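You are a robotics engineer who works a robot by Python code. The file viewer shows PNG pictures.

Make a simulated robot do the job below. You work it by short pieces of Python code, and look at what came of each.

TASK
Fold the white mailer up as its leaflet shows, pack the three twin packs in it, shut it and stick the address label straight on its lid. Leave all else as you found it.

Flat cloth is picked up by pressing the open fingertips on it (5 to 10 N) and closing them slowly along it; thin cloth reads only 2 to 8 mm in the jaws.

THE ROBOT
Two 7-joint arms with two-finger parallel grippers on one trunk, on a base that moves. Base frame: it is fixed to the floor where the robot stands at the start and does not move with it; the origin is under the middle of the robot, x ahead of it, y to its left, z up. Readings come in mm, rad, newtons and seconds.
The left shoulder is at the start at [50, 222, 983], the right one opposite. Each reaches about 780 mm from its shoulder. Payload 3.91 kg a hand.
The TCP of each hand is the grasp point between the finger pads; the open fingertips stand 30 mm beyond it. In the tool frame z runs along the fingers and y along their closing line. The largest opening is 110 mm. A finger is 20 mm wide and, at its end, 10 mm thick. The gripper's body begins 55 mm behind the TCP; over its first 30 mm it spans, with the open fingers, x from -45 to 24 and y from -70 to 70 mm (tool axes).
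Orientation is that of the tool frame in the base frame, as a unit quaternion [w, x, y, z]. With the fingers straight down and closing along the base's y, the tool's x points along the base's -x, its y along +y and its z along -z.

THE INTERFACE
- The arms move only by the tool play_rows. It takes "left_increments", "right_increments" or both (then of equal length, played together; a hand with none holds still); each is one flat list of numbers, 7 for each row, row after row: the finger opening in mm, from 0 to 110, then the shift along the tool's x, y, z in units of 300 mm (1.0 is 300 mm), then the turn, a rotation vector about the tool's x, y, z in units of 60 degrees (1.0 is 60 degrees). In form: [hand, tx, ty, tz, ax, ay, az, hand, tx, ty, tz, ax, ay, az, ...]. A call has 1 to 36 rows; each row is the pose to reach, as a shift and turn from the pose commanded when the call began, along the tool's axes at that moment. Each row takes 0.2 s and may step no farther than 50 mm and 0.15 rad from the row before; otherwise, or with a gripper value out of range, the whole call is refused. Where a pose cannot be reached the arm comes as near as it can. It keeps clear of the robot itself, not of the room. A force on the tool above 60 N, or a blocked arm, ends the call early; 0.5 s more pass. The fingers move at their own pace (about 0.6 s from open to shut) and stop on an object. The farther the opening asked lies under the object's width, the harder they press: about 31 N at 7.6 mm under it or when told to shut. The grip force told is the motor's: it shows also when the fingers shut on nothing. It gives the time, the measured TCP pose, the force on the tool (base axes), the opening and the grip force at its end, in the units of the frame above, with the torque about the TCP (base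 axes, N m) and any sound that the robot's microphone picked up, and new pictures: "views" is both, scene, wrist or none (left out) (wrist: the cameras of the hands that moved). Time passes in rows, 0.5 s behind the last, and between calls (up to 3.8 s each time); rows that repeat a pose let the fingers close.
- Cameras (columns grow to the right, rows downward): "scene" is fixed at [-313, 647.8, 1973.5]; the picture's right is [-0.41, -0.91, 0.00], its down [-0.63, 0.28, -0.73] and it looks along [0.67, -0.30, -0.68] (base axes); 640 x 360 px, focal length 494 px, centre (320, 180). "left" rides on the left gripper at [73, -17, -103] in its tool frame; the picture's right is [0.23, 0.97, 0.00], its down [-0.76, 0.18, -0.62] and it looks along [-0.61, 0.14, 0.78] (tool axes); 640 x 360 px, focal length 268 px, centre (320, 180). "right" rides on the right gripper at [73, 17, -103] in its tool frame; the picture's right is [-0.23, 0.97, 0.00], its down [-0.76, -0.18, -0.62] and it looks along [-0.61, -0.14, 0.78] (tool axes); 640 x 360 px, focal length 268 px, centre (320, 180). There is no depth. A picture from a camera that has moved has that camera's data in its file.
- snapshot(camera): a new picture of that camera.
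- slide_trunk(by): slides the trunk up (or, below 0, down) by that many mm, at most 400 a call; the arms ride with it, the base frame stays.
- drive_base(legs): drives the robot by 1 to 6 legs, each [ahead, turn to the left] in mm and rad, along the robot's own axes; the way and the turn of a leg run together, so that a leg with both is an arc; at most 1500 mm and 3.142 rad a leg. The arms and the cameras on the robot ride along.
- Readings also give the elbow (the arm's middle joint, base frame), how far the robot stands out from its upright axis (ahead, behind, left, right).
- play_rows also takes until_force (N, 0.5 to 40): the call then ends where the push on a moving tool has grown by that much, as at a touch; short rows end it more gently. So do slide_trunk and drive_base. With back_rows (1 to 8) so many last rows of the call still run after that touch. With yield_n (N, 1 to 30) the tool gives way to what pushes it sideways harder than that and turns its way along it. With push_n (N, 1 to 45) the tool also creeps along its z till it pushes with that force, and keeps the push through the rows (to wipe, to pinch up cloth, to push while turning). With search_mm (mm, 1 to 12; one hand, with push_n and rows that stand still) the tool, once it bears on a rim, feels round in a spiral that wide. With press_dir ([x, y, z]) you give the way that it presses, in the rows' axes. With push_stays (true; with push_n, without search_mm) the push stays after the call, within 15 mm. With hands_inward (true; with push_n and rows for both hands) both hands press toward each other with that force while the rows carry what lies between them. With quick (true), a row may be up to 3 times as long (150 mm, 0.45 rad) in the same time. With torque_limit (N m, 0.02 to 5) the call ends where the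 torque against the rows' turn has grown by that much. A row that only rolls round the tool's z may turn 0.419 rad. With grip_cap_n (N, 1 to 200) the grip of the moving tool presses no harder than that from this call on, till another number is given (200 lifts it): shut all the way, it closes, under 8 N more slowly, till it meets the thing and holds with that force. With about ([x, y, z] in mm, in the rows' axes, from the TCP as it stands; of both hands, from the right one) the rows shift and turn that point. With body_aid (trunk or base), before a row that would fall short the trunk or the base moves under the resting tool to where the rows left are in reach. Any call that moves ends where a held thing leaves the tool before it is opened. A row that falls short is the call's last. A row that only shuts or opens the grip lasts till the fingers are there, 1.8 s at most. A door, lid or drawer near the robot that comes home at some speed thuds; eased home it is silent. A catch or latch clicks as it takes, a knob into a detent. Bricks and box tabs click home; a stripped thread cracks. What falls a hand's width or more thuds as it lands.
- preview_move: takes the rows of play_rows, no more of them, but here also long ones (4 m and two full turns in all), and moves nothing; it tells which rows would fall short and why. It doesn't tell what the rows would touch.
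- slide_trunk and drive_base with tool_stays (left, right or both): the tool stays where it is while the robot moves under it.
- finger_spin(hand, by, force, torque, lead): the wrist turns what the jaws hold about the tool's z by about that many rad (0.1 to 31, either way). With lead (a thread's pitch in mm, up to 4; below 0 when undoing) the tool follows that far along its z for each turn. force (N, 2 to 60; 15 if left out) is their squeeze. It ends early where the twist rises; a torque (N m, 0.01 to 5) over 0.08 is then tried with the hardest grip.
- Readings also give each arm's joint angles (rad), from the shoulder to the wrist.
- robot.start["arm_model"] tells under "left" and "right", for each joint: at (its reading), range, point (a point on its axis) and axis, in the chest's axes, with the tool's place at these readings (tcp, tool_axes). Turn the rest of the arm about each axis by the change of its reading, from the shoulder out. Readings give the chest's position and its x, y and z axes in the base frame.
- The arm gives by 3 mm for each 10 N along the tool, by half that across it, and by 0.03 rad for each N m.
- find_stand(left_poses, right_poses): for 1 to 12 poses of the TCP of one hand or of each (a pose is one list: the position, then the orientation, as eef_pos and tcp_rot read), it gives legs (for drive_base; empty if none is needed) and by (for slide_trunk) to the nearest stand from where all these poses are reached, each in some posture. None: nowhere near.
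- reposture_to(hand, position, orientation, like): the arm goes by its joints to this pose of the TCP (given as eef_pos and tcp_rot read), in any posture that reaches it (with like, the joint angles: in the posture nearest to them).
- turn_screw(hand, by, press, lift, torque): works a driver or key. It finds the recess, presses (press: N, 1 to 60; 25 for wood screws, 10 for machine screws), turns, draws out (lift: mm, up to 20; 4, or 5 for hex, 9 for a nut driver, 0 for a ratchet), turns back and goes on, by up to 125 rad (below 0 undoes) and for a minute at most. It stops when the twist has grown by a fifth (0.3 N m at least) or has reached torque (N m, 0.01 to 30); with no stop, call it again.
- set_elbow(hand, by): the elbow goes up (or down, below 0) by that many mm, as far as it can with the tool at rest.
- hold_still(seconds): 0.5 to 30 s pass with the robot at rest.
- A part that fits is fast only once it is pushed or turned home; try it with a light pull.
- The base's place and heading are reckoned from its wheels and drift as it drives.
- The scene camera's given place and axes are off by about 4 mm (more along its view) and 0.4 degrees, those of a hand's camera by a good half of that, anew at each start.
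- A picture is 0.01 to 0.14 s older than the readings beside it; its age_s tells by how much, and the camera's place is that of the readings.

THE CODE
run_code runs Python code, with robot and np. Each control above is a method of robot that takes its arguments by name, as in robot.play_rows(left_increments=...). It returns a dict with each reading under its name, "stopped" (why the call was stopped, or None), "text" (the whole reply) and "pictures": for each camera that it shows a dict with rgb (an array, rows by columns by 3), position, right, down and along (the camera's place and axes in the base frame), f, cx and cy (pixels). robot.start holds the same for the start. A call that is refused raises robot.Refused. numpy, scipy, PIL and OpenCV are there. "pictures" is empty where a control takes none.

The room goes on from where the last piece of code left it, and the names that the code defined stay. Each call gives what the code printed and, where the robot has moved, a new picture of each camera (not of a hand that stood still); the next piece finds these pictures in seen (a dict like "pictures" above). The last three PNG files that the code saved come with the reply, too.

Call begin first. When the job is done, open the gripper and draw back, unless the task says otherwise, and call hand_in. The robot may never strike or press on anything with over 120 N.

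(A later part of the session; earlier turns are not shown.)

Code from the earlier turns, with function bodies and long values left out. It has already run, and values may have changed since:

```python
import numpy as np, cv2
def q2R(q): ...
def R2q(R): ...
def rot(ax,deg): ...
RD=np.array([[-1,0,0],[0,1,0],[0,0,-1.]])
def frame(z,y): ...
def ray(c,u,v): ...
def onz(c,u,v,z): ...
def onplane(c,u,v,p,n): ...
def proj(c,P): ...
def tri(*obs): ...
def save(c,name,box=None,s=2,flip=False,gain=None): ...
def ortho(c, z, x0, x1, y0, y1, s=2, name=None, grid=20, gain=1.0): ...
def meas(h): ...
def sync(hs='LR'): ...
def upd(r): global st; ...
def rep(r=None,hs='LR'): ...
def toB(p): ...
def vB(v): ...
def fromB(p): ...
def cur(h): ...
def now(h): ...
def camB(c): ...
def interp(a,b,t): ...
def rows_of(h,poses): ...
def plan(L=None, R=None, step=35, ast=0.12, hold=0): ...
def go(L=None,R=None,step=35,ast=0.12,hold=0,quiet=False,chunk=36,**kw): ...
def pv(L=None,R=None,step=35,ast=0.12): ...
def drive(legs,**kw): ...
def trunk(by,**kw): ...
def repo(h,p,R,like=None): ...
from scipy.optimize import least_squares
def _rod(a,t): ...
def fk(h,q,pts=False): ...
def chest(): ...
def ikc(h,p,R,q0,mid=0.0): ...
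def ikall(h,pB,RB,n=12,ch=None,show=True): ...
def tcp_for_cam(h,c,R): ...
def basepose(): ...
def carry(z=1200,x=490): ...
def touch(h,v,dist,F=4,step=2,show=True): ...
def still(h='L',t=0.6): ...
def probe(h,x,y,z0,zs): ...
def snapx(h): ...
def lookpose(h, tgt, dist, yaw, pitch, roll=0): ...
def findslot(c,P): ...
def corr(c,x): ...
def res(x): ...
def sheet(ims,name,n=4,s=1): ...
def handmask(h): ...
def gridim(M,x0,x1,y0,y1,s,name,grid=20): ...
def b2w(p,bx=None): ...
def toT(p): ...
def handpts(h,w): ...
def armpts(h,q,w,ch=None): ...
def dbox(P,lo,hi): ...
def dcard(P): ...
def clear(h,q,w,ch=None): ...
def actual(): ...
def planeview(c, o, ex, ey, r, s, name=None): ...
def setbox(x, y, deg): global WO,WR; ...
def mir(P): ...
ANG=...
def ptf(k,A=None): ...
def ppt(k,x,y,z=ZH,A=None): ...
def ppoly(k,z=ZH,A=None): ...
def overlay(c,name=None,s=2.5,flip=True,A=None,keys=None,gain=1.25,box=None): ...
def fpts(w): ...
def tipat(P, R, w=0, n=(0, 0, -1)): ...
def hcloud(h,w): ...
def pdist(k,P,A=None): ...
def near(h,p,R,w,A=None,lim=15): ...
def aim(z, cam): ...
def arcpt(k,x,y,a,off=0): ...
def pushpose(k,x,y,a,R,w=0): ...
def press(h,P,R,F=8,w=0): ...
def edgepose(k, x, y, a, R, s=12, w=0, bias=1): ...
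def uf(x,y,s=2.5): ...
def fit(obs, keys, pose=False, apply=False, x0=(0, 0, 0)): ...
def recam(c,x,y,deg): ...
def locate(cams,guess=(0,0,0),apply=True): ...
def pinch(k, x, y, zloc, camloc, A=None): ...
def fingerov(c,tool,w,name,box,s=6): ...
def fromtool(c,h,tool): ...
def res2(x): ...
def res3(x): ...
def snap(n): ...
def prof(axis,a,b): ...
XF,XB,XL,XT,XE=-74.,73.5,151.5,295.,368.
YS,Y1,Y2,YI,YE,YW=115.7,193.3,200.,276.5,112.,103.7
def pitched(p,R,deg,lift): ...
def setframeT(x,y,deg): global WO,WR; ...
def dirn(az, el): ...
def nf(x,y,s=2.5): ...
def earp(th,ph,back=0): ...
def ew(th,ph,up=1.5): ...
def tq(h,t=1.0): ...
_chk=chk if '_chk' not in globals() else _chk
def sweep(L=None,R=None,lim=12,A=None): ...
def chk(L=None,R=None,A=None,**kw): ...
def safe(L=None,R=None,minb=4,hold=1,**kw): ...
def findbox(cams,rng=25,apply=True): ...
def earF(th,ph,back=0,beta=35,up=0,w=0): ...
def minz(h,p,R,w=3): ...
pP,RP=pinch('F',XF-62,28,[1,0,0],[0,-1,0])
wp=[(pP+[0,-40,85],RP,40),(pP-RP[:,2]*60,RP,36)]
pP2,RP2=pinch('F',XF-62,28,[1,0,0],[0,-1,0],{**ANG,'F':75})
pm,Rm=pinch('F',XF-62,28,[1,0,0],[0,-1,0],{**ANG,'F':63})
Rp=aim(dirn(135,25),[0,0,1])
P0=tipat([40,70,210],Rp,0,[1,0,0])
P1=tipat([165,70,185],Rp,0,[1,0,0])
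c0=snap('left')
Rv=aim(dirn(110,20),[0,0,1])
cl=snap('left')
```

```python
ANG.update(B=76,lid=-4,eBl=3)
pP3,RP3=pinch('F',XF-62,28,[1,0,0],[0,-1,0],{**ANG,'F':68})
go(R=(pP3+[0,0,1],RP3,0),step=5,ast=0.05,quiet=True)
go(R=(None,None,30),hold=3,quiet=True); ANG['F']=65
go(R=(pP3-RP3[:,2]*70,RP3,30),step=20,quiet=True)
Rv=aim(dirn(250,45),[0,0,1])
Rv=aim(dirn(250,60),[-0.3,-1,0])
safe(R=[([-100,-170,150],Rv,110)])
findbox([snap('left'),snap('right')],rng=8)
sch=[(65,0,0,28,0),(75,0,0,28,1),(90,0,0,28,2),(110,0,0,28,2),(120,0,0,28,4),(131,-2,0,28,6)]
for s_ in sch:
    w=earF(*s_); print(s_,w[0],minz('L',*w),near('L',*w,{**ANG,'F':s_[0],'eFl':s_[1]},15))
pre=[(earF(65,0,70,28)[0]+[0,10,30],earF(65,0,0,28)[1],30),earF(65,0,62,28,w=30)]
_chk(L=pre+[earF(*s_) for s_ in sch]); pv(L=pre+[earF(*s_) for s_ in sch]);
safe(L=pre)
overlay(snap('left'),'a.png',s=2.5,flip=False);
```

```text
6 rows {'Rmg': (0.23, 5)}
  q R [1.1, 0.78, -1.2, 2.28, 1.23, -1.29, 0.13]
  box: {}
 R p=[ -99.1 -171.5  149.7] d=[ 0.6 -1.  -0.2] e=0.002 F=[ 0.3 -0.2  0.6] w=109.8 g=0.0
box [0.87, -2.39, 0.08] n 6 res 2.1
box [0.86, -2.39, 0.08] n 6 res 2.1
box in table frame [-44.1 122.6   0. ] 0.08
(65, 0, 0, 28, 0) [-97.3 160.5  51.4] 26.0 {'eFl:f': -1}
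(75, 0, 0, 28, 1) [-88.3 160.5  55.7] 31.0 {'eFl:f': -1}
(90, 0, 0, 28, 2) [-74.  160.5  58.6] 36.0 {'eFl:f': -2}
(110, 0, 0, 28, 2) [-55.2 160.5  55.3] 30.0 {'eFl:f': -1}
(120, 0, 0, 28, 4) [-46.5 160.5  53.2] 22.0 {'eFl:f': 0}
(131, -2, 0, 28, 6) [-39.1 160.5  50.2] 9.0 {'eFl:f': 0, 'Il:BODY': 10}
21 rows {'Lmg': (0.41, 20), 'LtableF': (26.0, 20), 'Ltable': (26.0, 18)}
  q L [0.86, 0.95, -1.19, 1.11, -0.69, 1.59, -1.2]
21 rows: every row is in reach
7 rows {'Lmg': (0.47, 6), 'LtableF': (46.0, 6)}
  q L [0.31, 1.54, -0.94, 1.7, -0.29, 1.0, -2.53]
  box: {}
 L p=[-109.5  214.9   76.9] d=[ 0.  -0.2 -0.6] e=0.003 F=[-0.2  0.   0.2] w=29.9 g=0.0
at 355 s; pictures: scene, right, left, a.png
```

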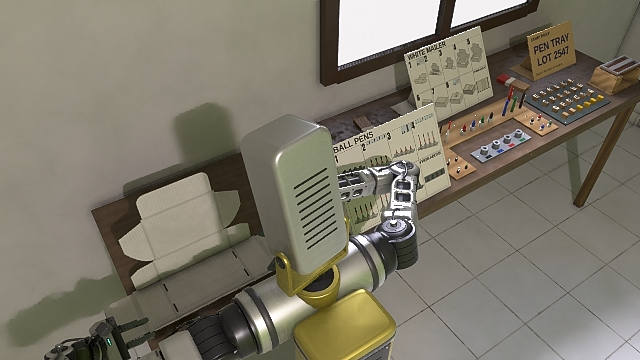

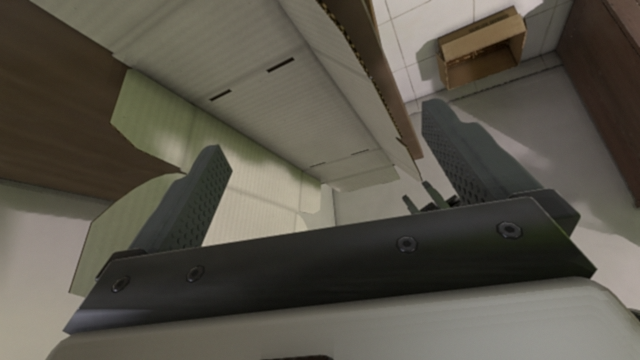

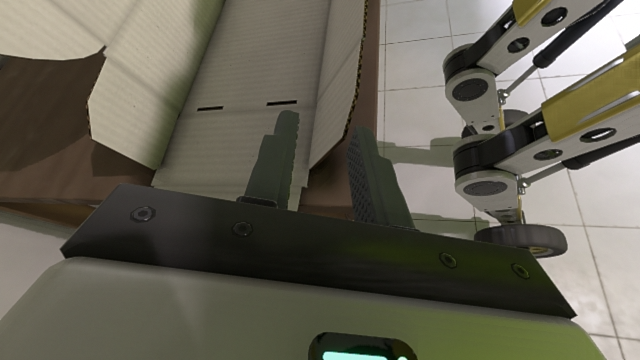

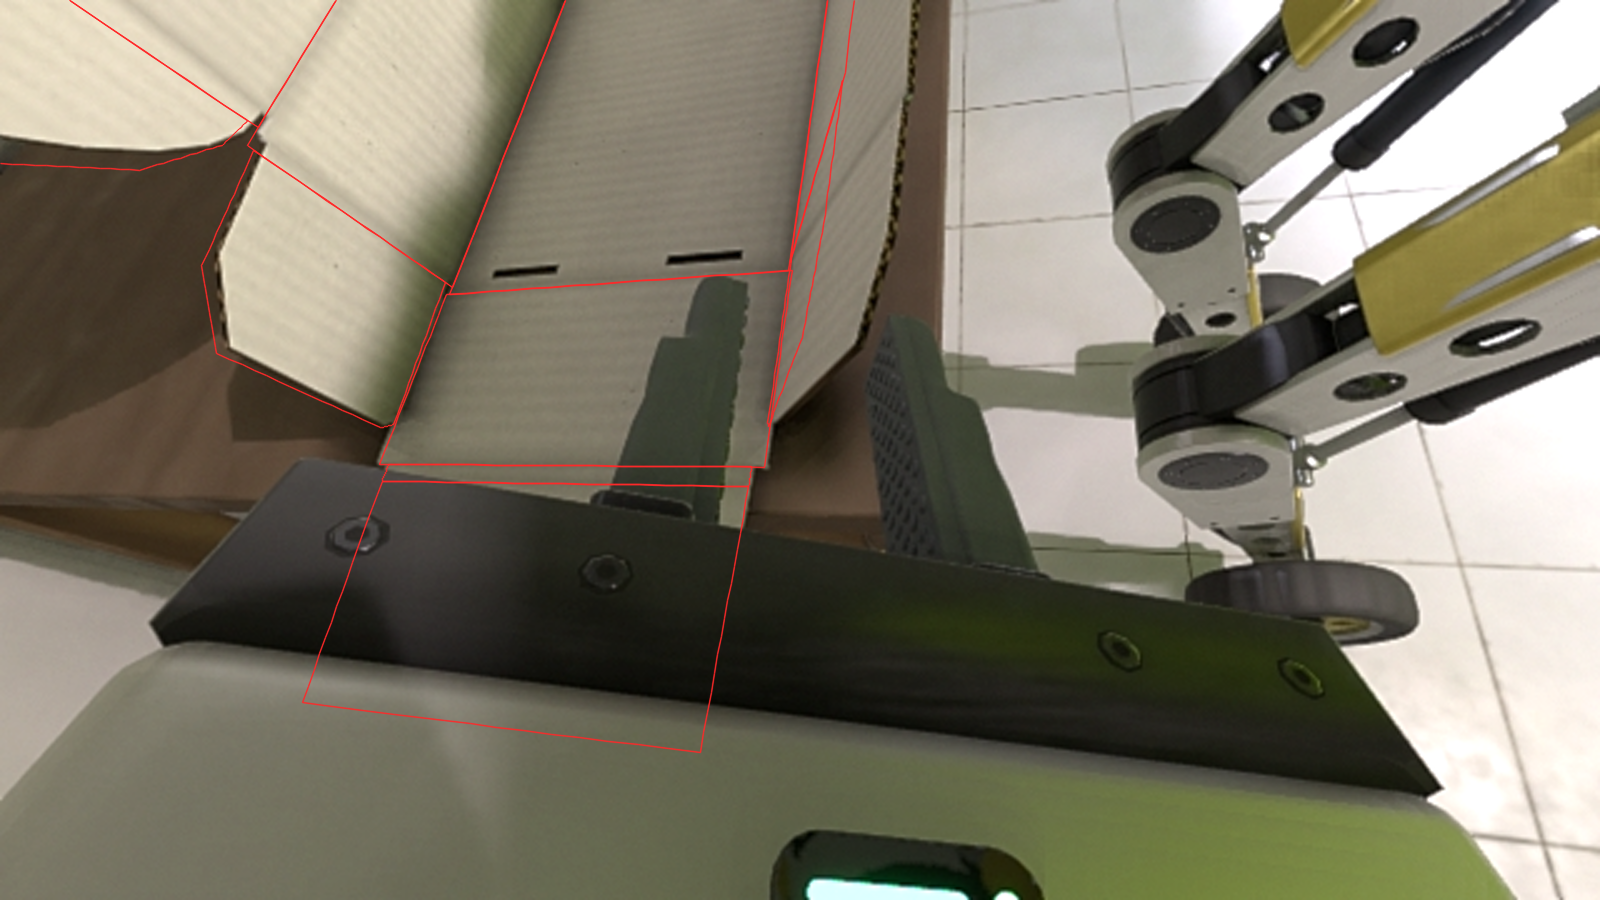

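```python
cl=snap('left'); cr=snap('right')
fit([(cl,'eFl',-133.5,182.3,1.5,nf(862,345)),(cl,'F',-152,112,1.5,nf(908,97)),(cl,'eBl',133.5,182.3,1.5,nf(226,346)),(cl,'eBl',146.5,158.5,1.5,nf(217,252)),(cl,'B',151.5,112,1.5,nf(262,143)),
     (cr,'Wr',265,-173.6,1.5,(69,292)),(cr,'Wr',216,-173.6,1.5,(89,222)),(cr,'eBr',133.5,-182.3,1.5,(110,122))],['F','eFl','B','eBl','lid'],apply=True)
overlay(cr,'a.png',s=2.5); overlay(snap('scene'),'b.png',s=5,flip=False,box=(90,140,330,360));
```

```text
{'F': 51.8, 'eFl': -1.0, 'B': 82.3, 'eBl': 2.6, 'lid': -2.1} [] res px [-1.1, 3.4, 0.1, -0.3, 1.3, 2.0, -0.1, 3.7, 0.0, -1.8, -1.3, 2.5, 1.1, 3.2, -0.4, 1.5]
at 355 s; pictures: a.png, b.png
```

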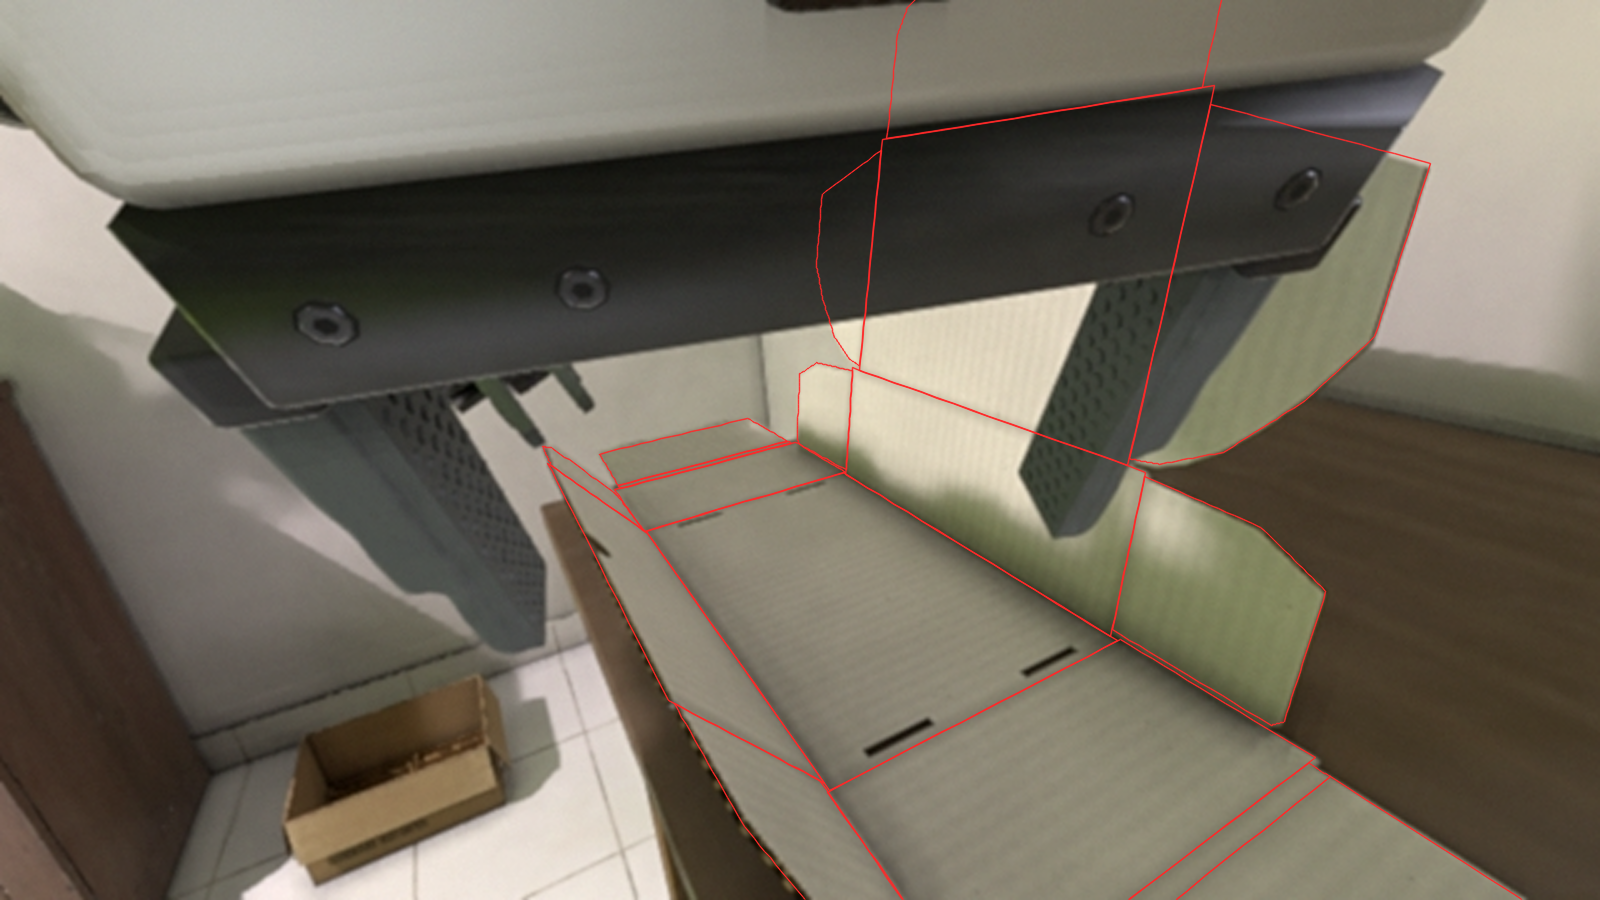

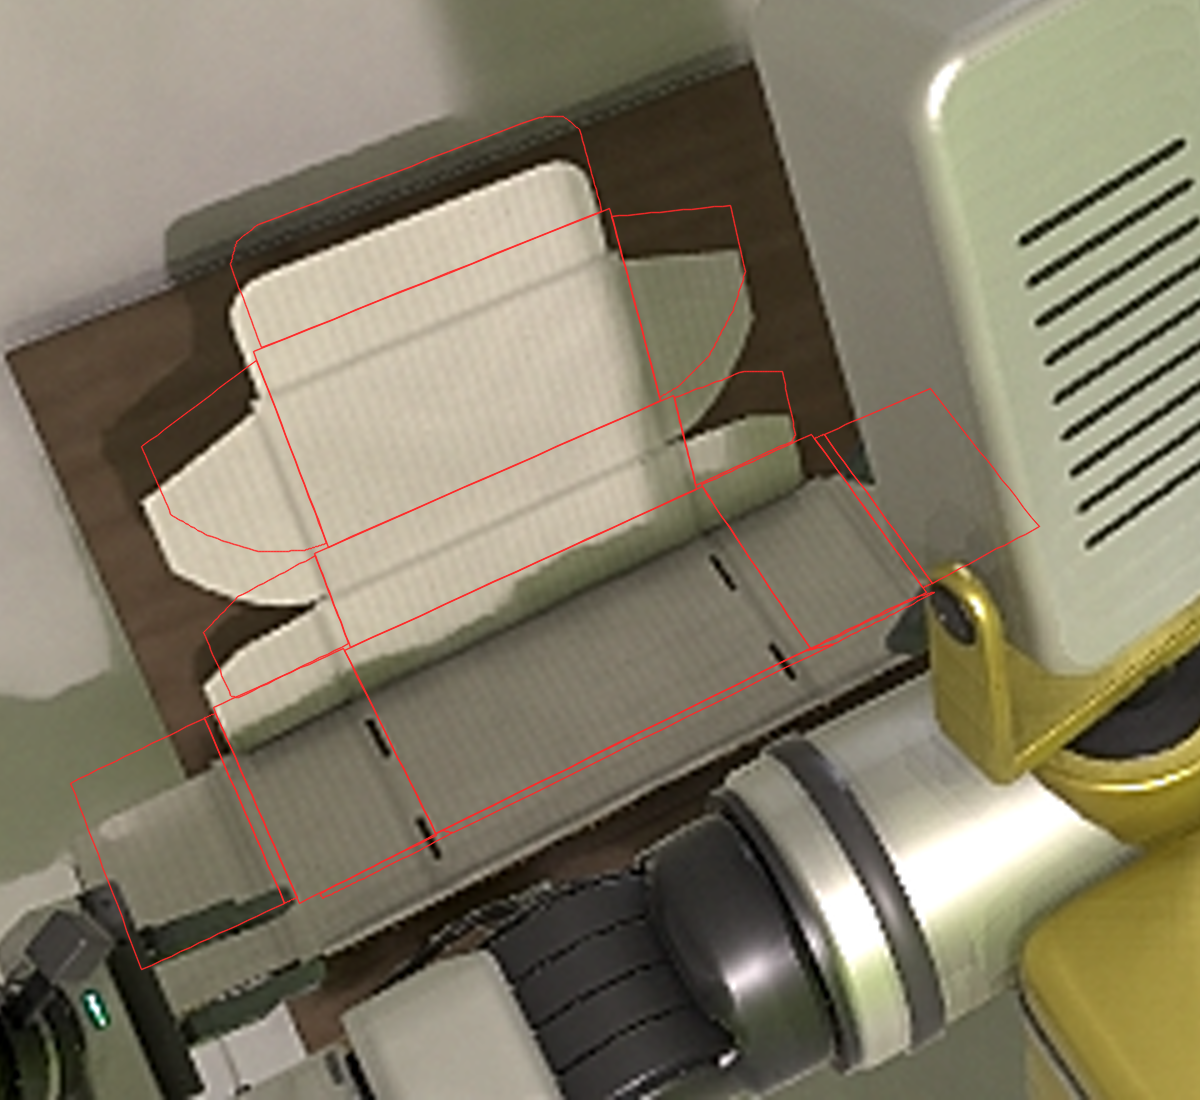

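```python
cs=snap('scene')
sp=[([54,109,3],(370,720)),([24,109,3],(387,755)),([-24,109,3],(420,818)),([-54,109,3],(438,857)),([54,-109,3],(713,557)),([24,-109,3],(733,588)),([-24,-109,3],(772,645)),([-54,-109,3],(793,678)),
    (ppt('Wl',265,173.6),(143,500)),(ppt('Wr',265,-173.6),(738,252)),(ppt('lid',XT,YW),(257,402)),(ppt('lid',XT,-YW),(617,254))]
f=lambda x:np.r_[np.concatenate([proj(corr(cs,x),P)-(np.array(uv)/5+[90,140]) for P,uv in sp]),x[:3]/40,x[3:]/0.02]
s=least_squares(f,np.zeros(6)); SC=s.x; print(SC,np.abs(s.fun[:-6]).max())
def scene(): return corr(snap('scene'),SC)
setbox(0,-1.5,0)
go(L=[earF(52,0,62,30,2,w=30)],hold=1)
go(L=[earF(52,0,0,30,2,w=24)],step=12,hold=1)
go(L=(None,None,0),hold=5)
sch=[(60,0,0,30,2),(75,0,0,30,2),(90,0,0,30,3),(100,0,0,30,3),(110,0,0,30,3),(120,0,0,30,5),(130,-2,0,30,6)]
go(L=[earF(*s_) for s_ in sch],step=6,ast=0.05,hold=2,filt=False)
for t in (1,3,5): tq('L',t)
ANG.update(F=130); overlay(snap('left'),'a.png',s=2,flip=False); overlay(snap('right'),'b.png',s=2);
```

```text
[-11.1 -17.7  16.    0.    0.    0. ] 0.423233202914048
box in table frame [-44.1 121.1   0. ] 0.08
 L p=[-128.3  215.4   70.3] d=[-0.5  1.2 -1.2] e=0.004 F=[ 0.4  0.6 -0.4] w=29.9 g=0.0
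 L p=[-107.5  158.8   48.5] d=[ 0.7 -0.9  0.6] e=0.001 F=[-0.2 -1.   0. ] w=24.6 g=0.0
 L p=[-107.3  159.    48.1] d=[ 0.6 -0.4  0.1] e=0.002 F=[ 1.  -0.3  0.4] w=2.3 g=31.1
 L p=[-38.6 159.1  51.7] d=[ 0.6 -0.9  0.2] e=0.003 F=[0.3 1.1 0.1] w=2.3 g=31.1
t 367.5 F [1.9 0.5 1. ] T [-0.05, -0.255, 0.02]
t 370.5 F [ 1.8 -1.   0.9] T [-0.022, -0.209, -0.03]
t 375.5 F [0.6 0.4 1.1] T [-0.044, -0.155, 0.0]
at 376 s; pictures: scene, left, a.png, b.png
```

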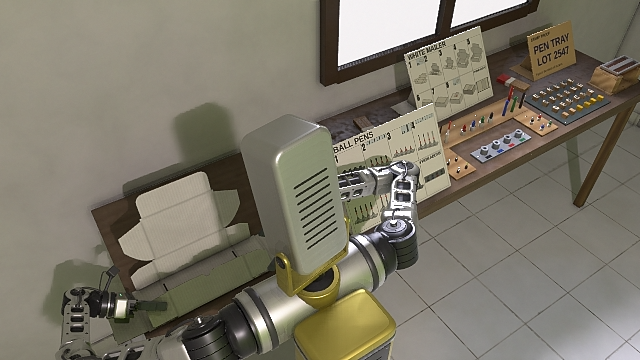

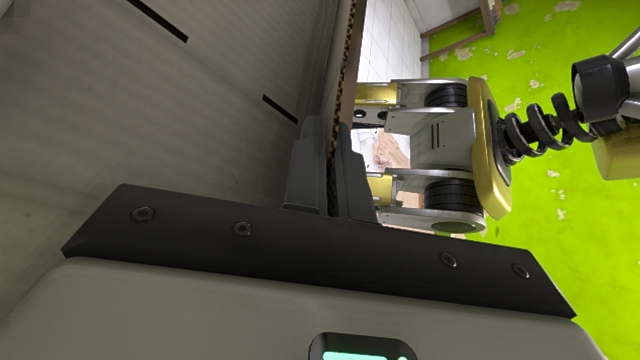

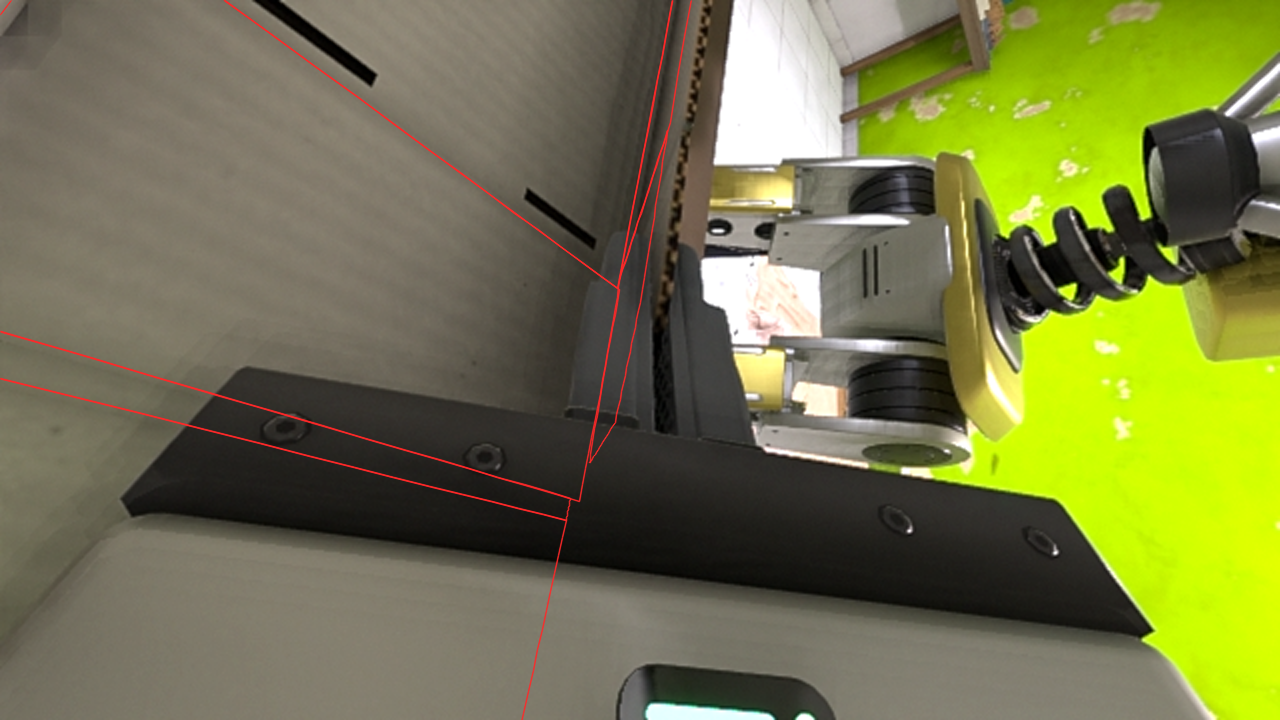

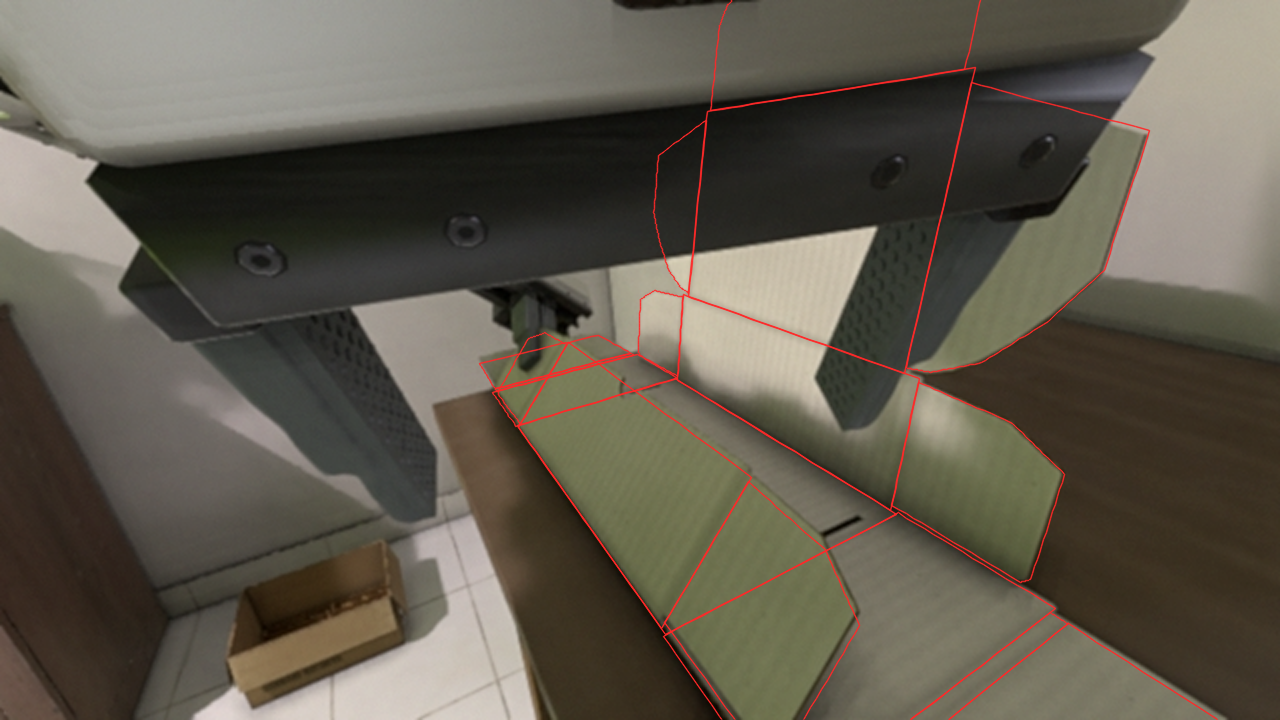

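```python
go(L=[earF(*s_) for s_ in [(120,0,0,30,5),(105,0,0,30,3),(92,0,0,30,2)]],step=6,ast=0.05,hold=1,filt=False)
go(L=(None,None,60),hold=3)
ANG.update(F=90,eFl=0); ims=[]
for t in (0,4,10,20):
    if t: upd(robot.hold_still(seconds=t))
    ims.append(overlay(snap('right'),None,s=2,box=(200,0,460,200)))
sheet(ims,'a.png',2,1.5); overlay(snap('left'),'b.png',s=2,flip=False);
```

```text
L p=[-70.8 159.9  58.5] d=[ 1.3 -0.1 -1. ] e=0.002 F=[-0.3  0.2 -1.2] w=2.3 g=30.9
 L p=[-70.6 159.7  58.7] d=[ 1.  -0.2 -0.5] e=0.003 F=[-0.3 -0.5  0.7] w=60.1 g=0.0
at 415 s; pictures: scene, left, a.png, b.png
```

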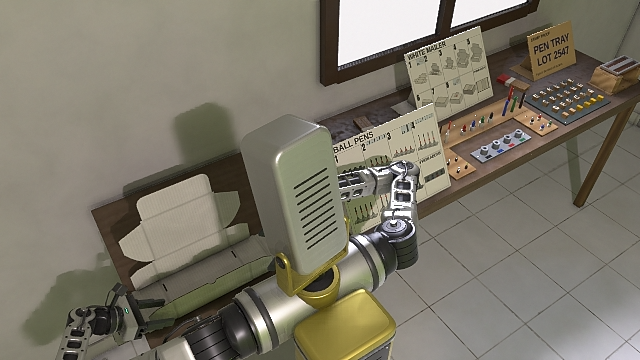

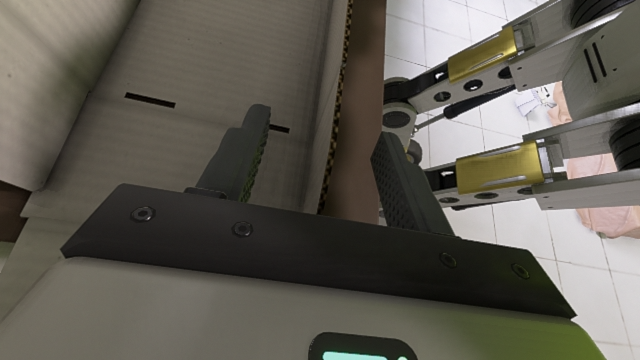

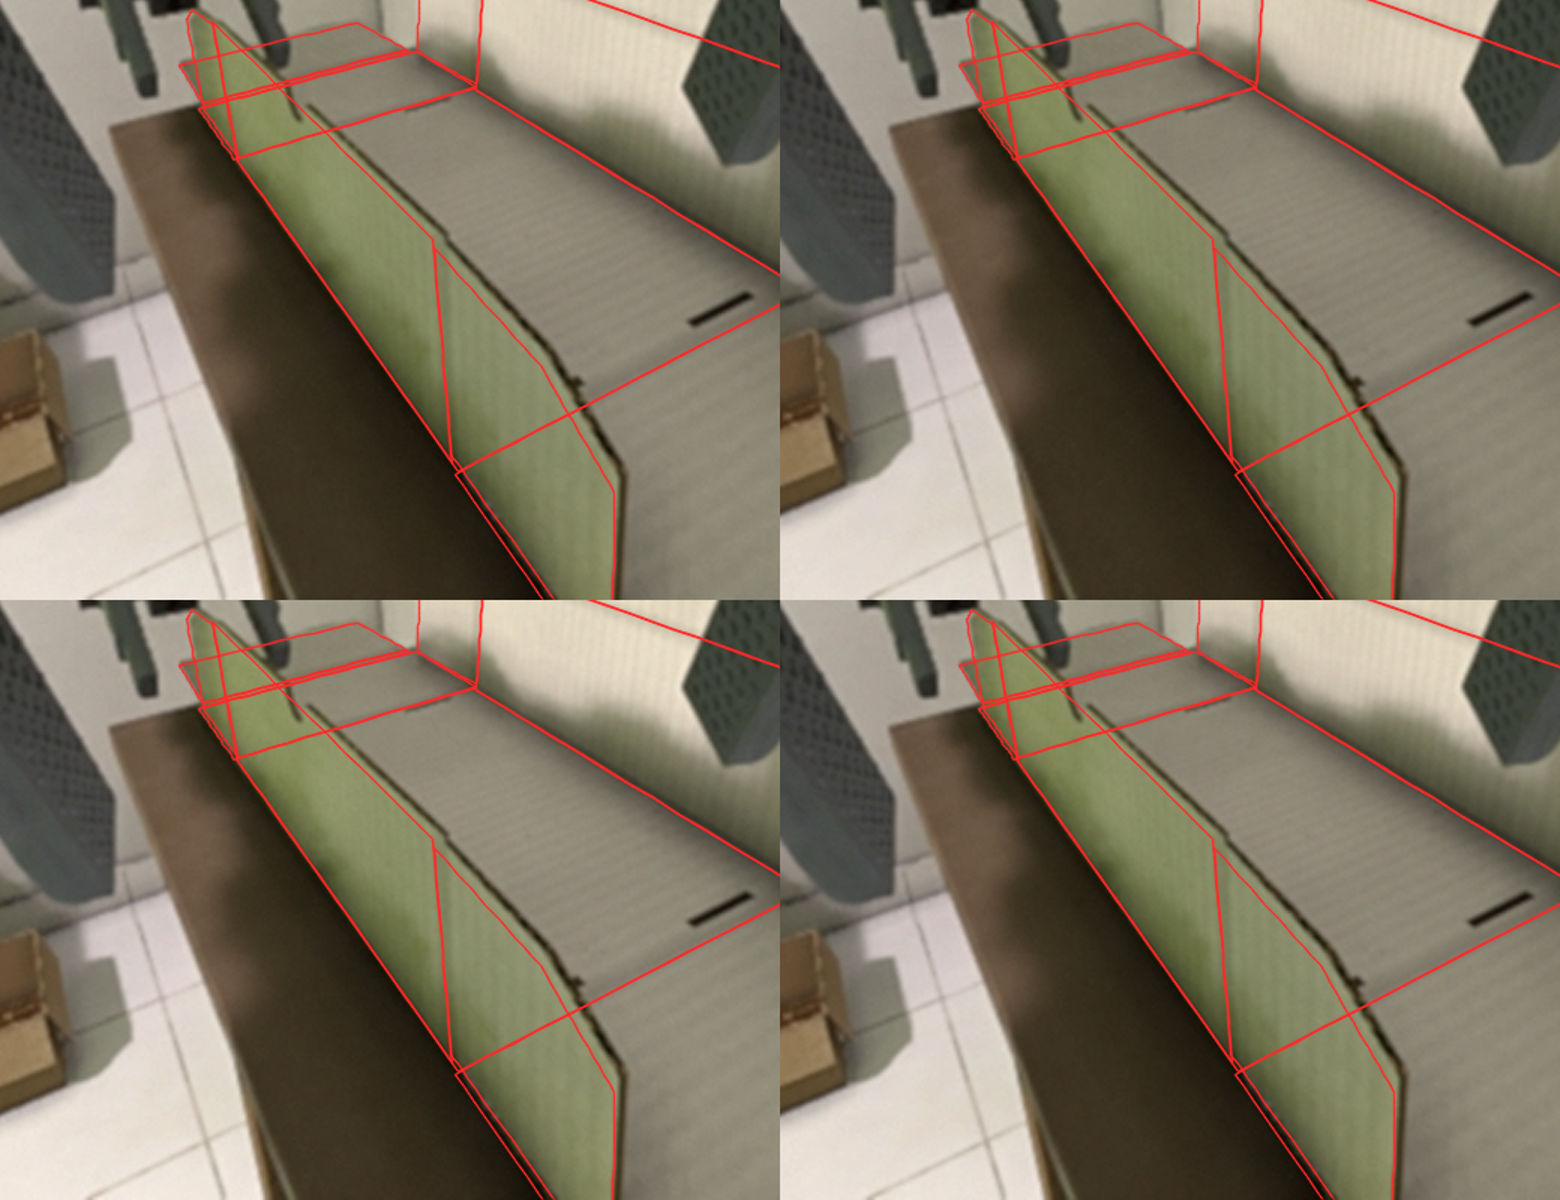

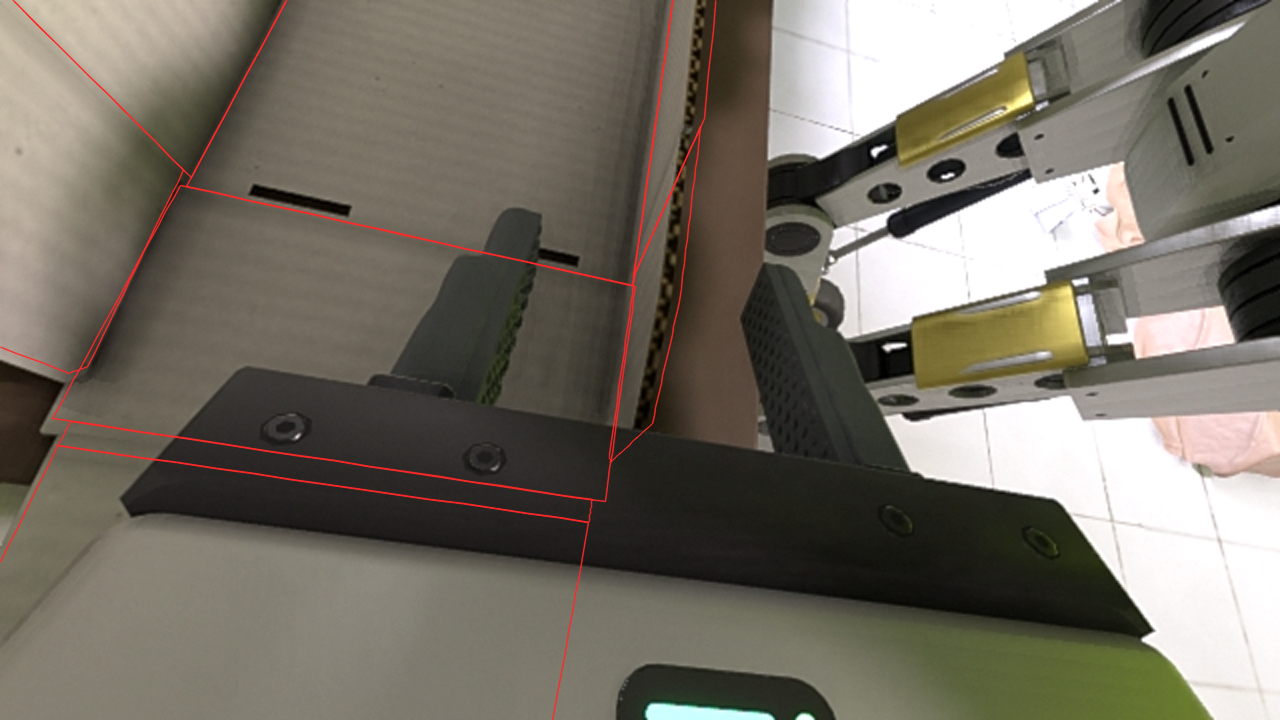

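```python
ANG.update(F=91.5,eFl=0)
p,R=cur('L'); go(L=(p-R[:,2]*80,R,60),step=20,quiet=True)
safe(L=[([-70,290,220],aim(dirn(100,35),[0,0,1]),110)],R=[([-110,-110,240],rot('y',-5)@RD,110)])
drive([[50,0]]); actual()
trunk(-50); actual()
findbox([snap('left'),snap('right')],rng=8)
overlay(snap('left'),'a.png',s=2,flip=False); overlay(snap('right'),'b.png',s=2);
```

```text
12 rows {'Lmg': (0.59, 11), 'Rmg': (0.22, 1)}
  q L [0.72, 1.59, -0.79, 1.54, -0.59, 1.42, -1.56]
  q R [1.75, 0.29, -1.47, 1.96, 1.7, -1.66, 1.68]
  box: {}
 L p=[-70.4 289.7 220. ] d=[-0.3 -0.2  0. ] e=0.001 F=[ 0.2 -1.2  0.1] w=110.3 g=0.1
 R p=[-108.5 -110.8  241.6] d=[ 1.  -0.6  1.1] e=0.003 F=[-0.5  0.4  0.5] w=109.8 g=0.0
 L p=[-21.6 290.4 221.2] d=[0. 0. 0.] e=0.000 F=[ 0.2  0.6 -0.1] w=110.3 g=0.1
 R p=[ -60.9 -110.7  240.9] d=[0. 0. 0.] e=0.000 F=[ 0.6 -0.4  0.2] w=109.8 g=0.0
[248.9, 427.3, 0.149] [449.0, 293.0, 607.0, 338.0]
L {} [0.709, 1.593, -0.777, 1.538, -0.588, 1.429, -1.557] elbow [-379.9  530.1  351.2]
R {'card': 89} [1.684, 0.271, -1.386, 1.943, 1.669, -1.74, 1.684] elbow [-109.2 -273.3  380. ]
 L p=[-21.6 288.9 170.5] d=[0. 0. 0.] e=0.000 F=[0.3 0.5 0.1] w=110.3 g=0.0
 R p=[ -61.  -111.2  191.1] d=[0. 0. 0.] e=0.000 F=[-0.9  0.1 -0.1] w=109.8 g=0.1
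[250.2, 424.0, 1076.1] [-317.0, 166.0]
L {} [0.71, 1.593, -0.782, 1.538, -0.588, 1.426, -1.56] elbow [-381.8  527.9  299.4]
R {'card': 60} [1.681, 0.272, -1.389, 1.944, 1.665, -1.738, 1.684] elbow [-106.4 -272.8  332.6]
box [0.96, 2.41, 0.17] n 4 res 1.2
box [0.96, 2.41, 0.17] n 4 res 1.2
box in table frame [-43.2 123.5   0. ] 0.25
at 421 s; pictures: scene, right, left, a.png, b.png
```

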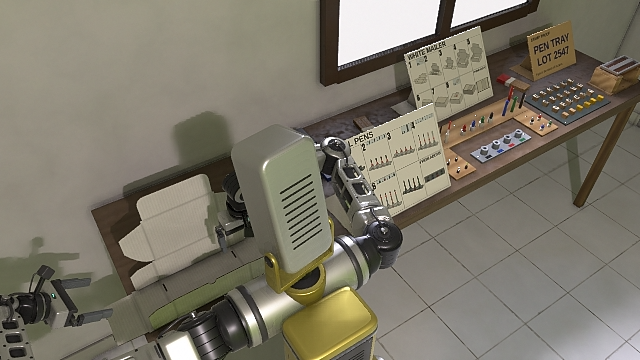

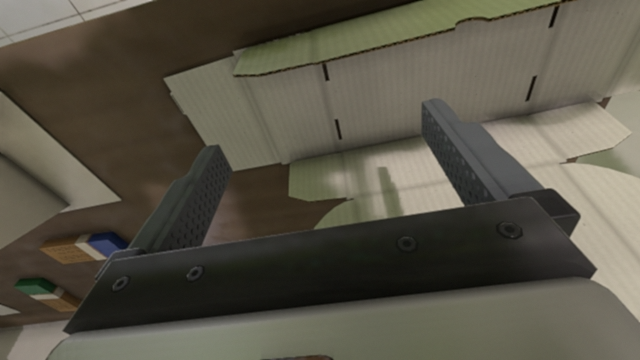

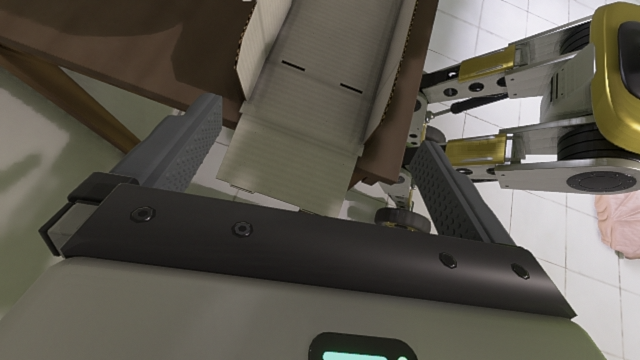

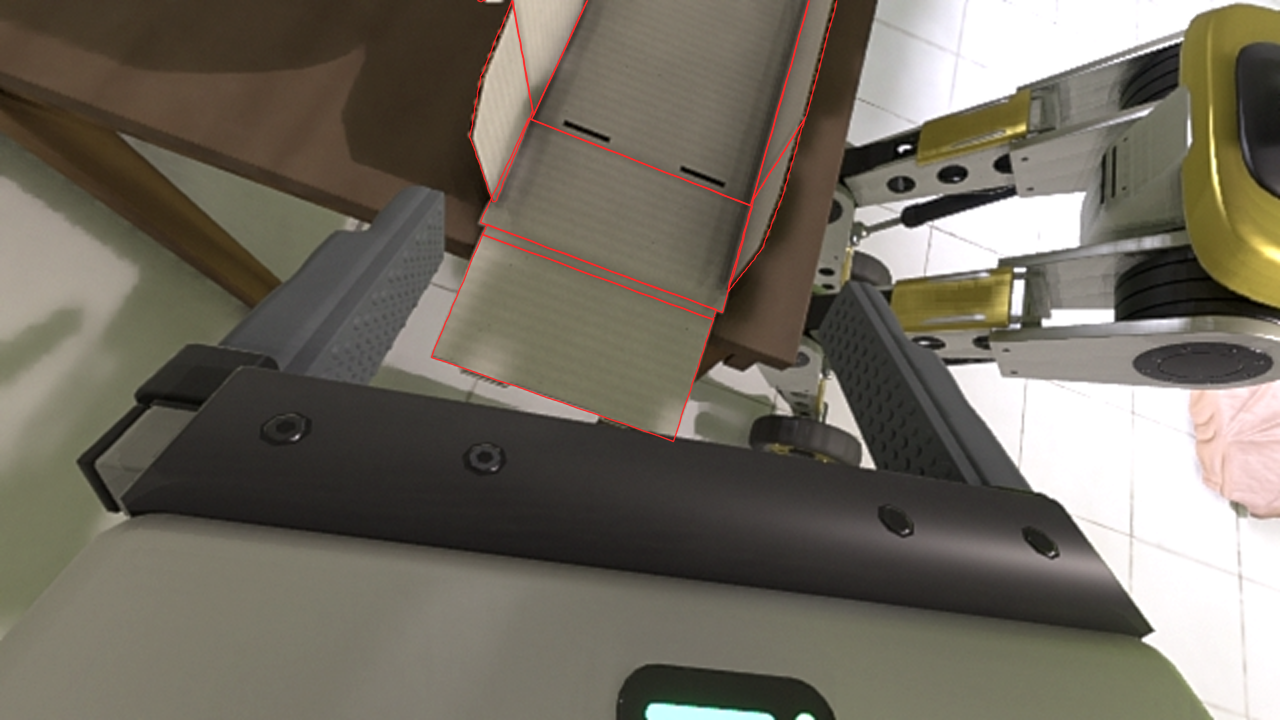

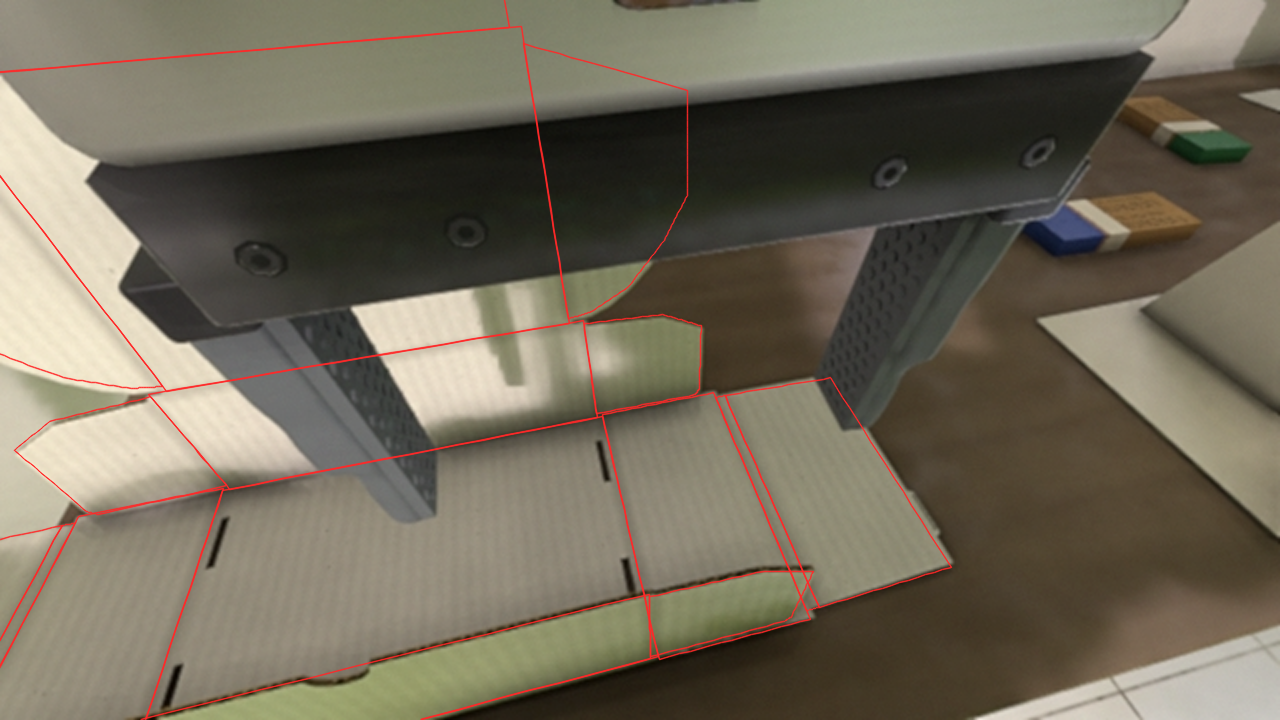

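```python
RH=rot('y',-4)@RD; pH=tipat([0,-15,3],RH,110)
safe(R=[(pH+[-5,0,110],RH,110)]); actual()
safe(R=[(pH+[0,0,45],RH,110)]); actual()
def earpath(k,angs,azs,el,r=52,zt=38):
    s=1 if k[2]=='l' else -1; sx=-1 if k[1]=='F' else 1; out=[]
    for a,az in zip(angs,azs):
        R=aim(dirn(az*s,el),[0,0,1]); out.append((pushpose(k,sx*(74+zt),s*(YE+r),a,R),R,0))
    return out
angs=[-12,0,15,30,45,60,75,90,105,115,124]
pFl=earpath('eFl',angs,np.linspace(115,105,11),33); pBl=earpath('eBl',angs,np.interp(angs,[0,40,124],[76,80,100]),20,zt=35)
for k,P in (('eFl',pFl),('eBl',pBl)):
    for a,w in zip(angs,P): print(k,a,w[0],near('L',*w,{**ANG,k:max(a,0)},8),minz('L',*w))
_chk(L=pFl); _chk(L=pBl);
```

```text
4 rows {'Rmg': (0.32, 0)}
  q R [1.68, -0.05, -1.57, 1.46, 1.61, -1.58, 1.51]
  box: {}
 R p=[ -7.2 -13.6 142.7] d=[-0.1  1.  -0.6] e=0.002 F=[-0.4 -0.7  0.5] w=109.8 g=0.1
L {} [0.709, 1.593, -0.784, 1.538, -0.588, 1.426, -1.56] elbow [-381.8  527.9  299.4]
R {} [1.604, -0.058, -1.491, 1.457, 1.525, -1.651, 1.508] elbow [-100.5 -178.6  309.6]
2 rows {'Rmg': (0.35, 1), 'RtableF': (48.0, 1)}
  q R [1.52, -0.05, -1.6, 1.44, 1.45, -1.53, 1.49]
  box: {}
 R p=[ -3.4 -14.5  78.2] d=[-0.9  0.4 -0.3] e=0.002 F=[-0.2  0.   0.6] w=109.8 g=0.0
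L {} [0.705, 1.593, -0.787, 1.538, -0.586, 1.421, -1.567] elbow [-380.7  531.   300.3]
R {'tableF': 47} [1.496, -0.054, -1.59, 1.45, 1.428, -1.545, 1.503] elbow [-101.5 -175.8  275. ]
eFl -12 [-106.4  183.1   56.4] {} 32.0
eFl 0 [-95.9 187.   56.2] {'eFl:f': 0} 31.0
eFl 15 [-81.5 188.6  55.8] {'eFl:f': 0} 31.0
eFl 30 [-66.6 186.2  55.4] {'eFl:f': 0} 31.0
eFl 45 [-52.6 179.6  55.1] {'eFl:f': 0} 30.0
eFl 60 [-40.8 169.   54.8] {'eFl:f': 0} 30.0
eFl 75 [-32.9 156.6  54.6] {'eFl:f': 0} 30.0
eFl 90 [-28.8 145.7  54.5] {'eFl:f': 0} 30.0
eFl 105 [-27.2 133.7  54.4] {'eFl:f': 0} 30.0
eFl 115 [-27.6 125.3  54.5] {'eFl:f': 0} 30.0
eFl 124 [-29.3 117.8  54.5] {'eFl:f': 0} 30.0
eBl -12 [108.1 187.6  43.8] {} 24.0
eBl 0 [ 98.1 191.4  45.2] {'eBl:f': 0} 25.0
eBl 15 [ 83.5 193.1  47.1] {'eBl:f': 0} 27.0
eBl 30 [ 68.4 190.9  49. ] {'eBl:f': 0} 29.0
eBl 45 [ 53.8 184.4  50.8] {'eBl:f': 0} 31.0
eBl 60 [ 40.8 174.2  52.3] {'eBl:f': 0} 32.0
eBl 75 [ 31.2 160.8  53.4] {'eBl:f': 0} 33.0
eBl 90 [ 25.8 145.4  53.9] {'eBl:f': 0} 34.0
eBl 105 [ 24.2 132.6  53.9] {'eBl:f': 0} 34.0
eBl 115 [ 24.7 124.4  53.6] {'eBl:f': 0} 34.0
eBl 124 [ 26.2 117.3  53.3] {'eBl:f': 0} 33.0
16 rows {'Lmg': (0.36, 5), 'LtableF': (30.0, 15), 'Ltable': (47.0, 15), 'LR': (39.0, 15)}
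  q L [0.7, 1.44, -1.14, 1.99, -0.77, 0.69, -1.42]
16 rows {'Lik': (-4.0, 5), 'Lmg': (0.03, 5), 'LtableF': (25.0, 5), 'Ltable': (30.0, 15), 'LR': (37.0, 15)}
  q L [1.27, 1.24, -1.79, 1.63, -0.19, 0.87, -1.94]
at 423 s; pictures: scene, right
```

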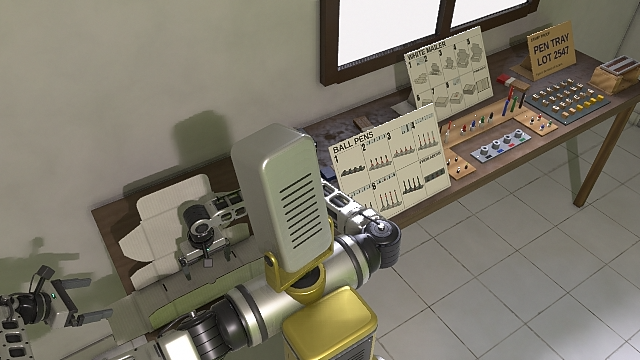

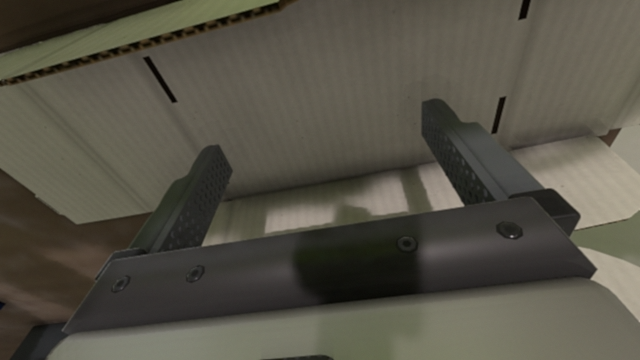

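```python
print(near('R',pH,RH,110,None,20))
press('R',[0,-15,3],RH,13,110)
p,R,_=pFl[0]
safe(L=[(p+[-10,50,40],R,0),(p,R,0)])
go(L=pFl[1:8],step=7,hold=2,filt=False); ANG['eFl']=90
c1=snap('left')
go(L=pFl[8:],step=7,hold=10,filt=False); rep(None,'R')
c2=snap('left'); c2r=snap('right')
go(L=pFl[-2:4:-1],step=8,hold=2)
c3=snap('left'); c3r=snap('right')
sheet([overlay(c1,s=1.5,flip=False),overlay(c2,s=1.5,flip=False,A={**ANG,'eFl':124}),overlay(c3,s=1.5,flip=False),overlay(c3r,s=1.5)],'a.png',2,1)
```

```text
{'base:f': 0}
 R p=[ -1.8 -14.4  32.8] d=[0.3 0.6 5.1] e=0.002 F=[-0.5 -2.5 12.4] w=109.5 g=0.0
6 rows {'Lmg': (0.37, 5), 'LtableF': (32.0, 5)}
  q L [0.68, 1.82, -1.39, 2.14, -0.27, 0.57, -1.96]
  box: {'L eFl:f': (10, 1.0)}
 L p=[-105.9  184.2   57.2] d=[0.4 0.7 0.5] e=0.003 F=[ 0.1 -0.2 -0.1] w=0.0 g=24.3
 L p=[-30.1 153.9  57.3] d=[-1.3  8.2  2.8] e=0.014 F=[-9.1 14.5  7.5] w=0.0 g=23.9
 L p=[-32.  124.5  58.3] d=[-2.7  6.7  3.8] e=0.011 F=[-9.1 15.5  4.5] w=0.0 g=24.0
 R p=[  4.  -17.8  35.3] d=[ 6.  -2.8  7.6] e=0.023 F=[ 6.5 -9.4 16.1] w=108.7 g=0.1
 L p=[-40.3 169.   55.3] d=[0.3 0.  0.4] e=0.003 F=[-0.6 -0.5 -0.5] w=0.0 g=24.1
at 438 s; pictures: scene, right, left, a.png
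```

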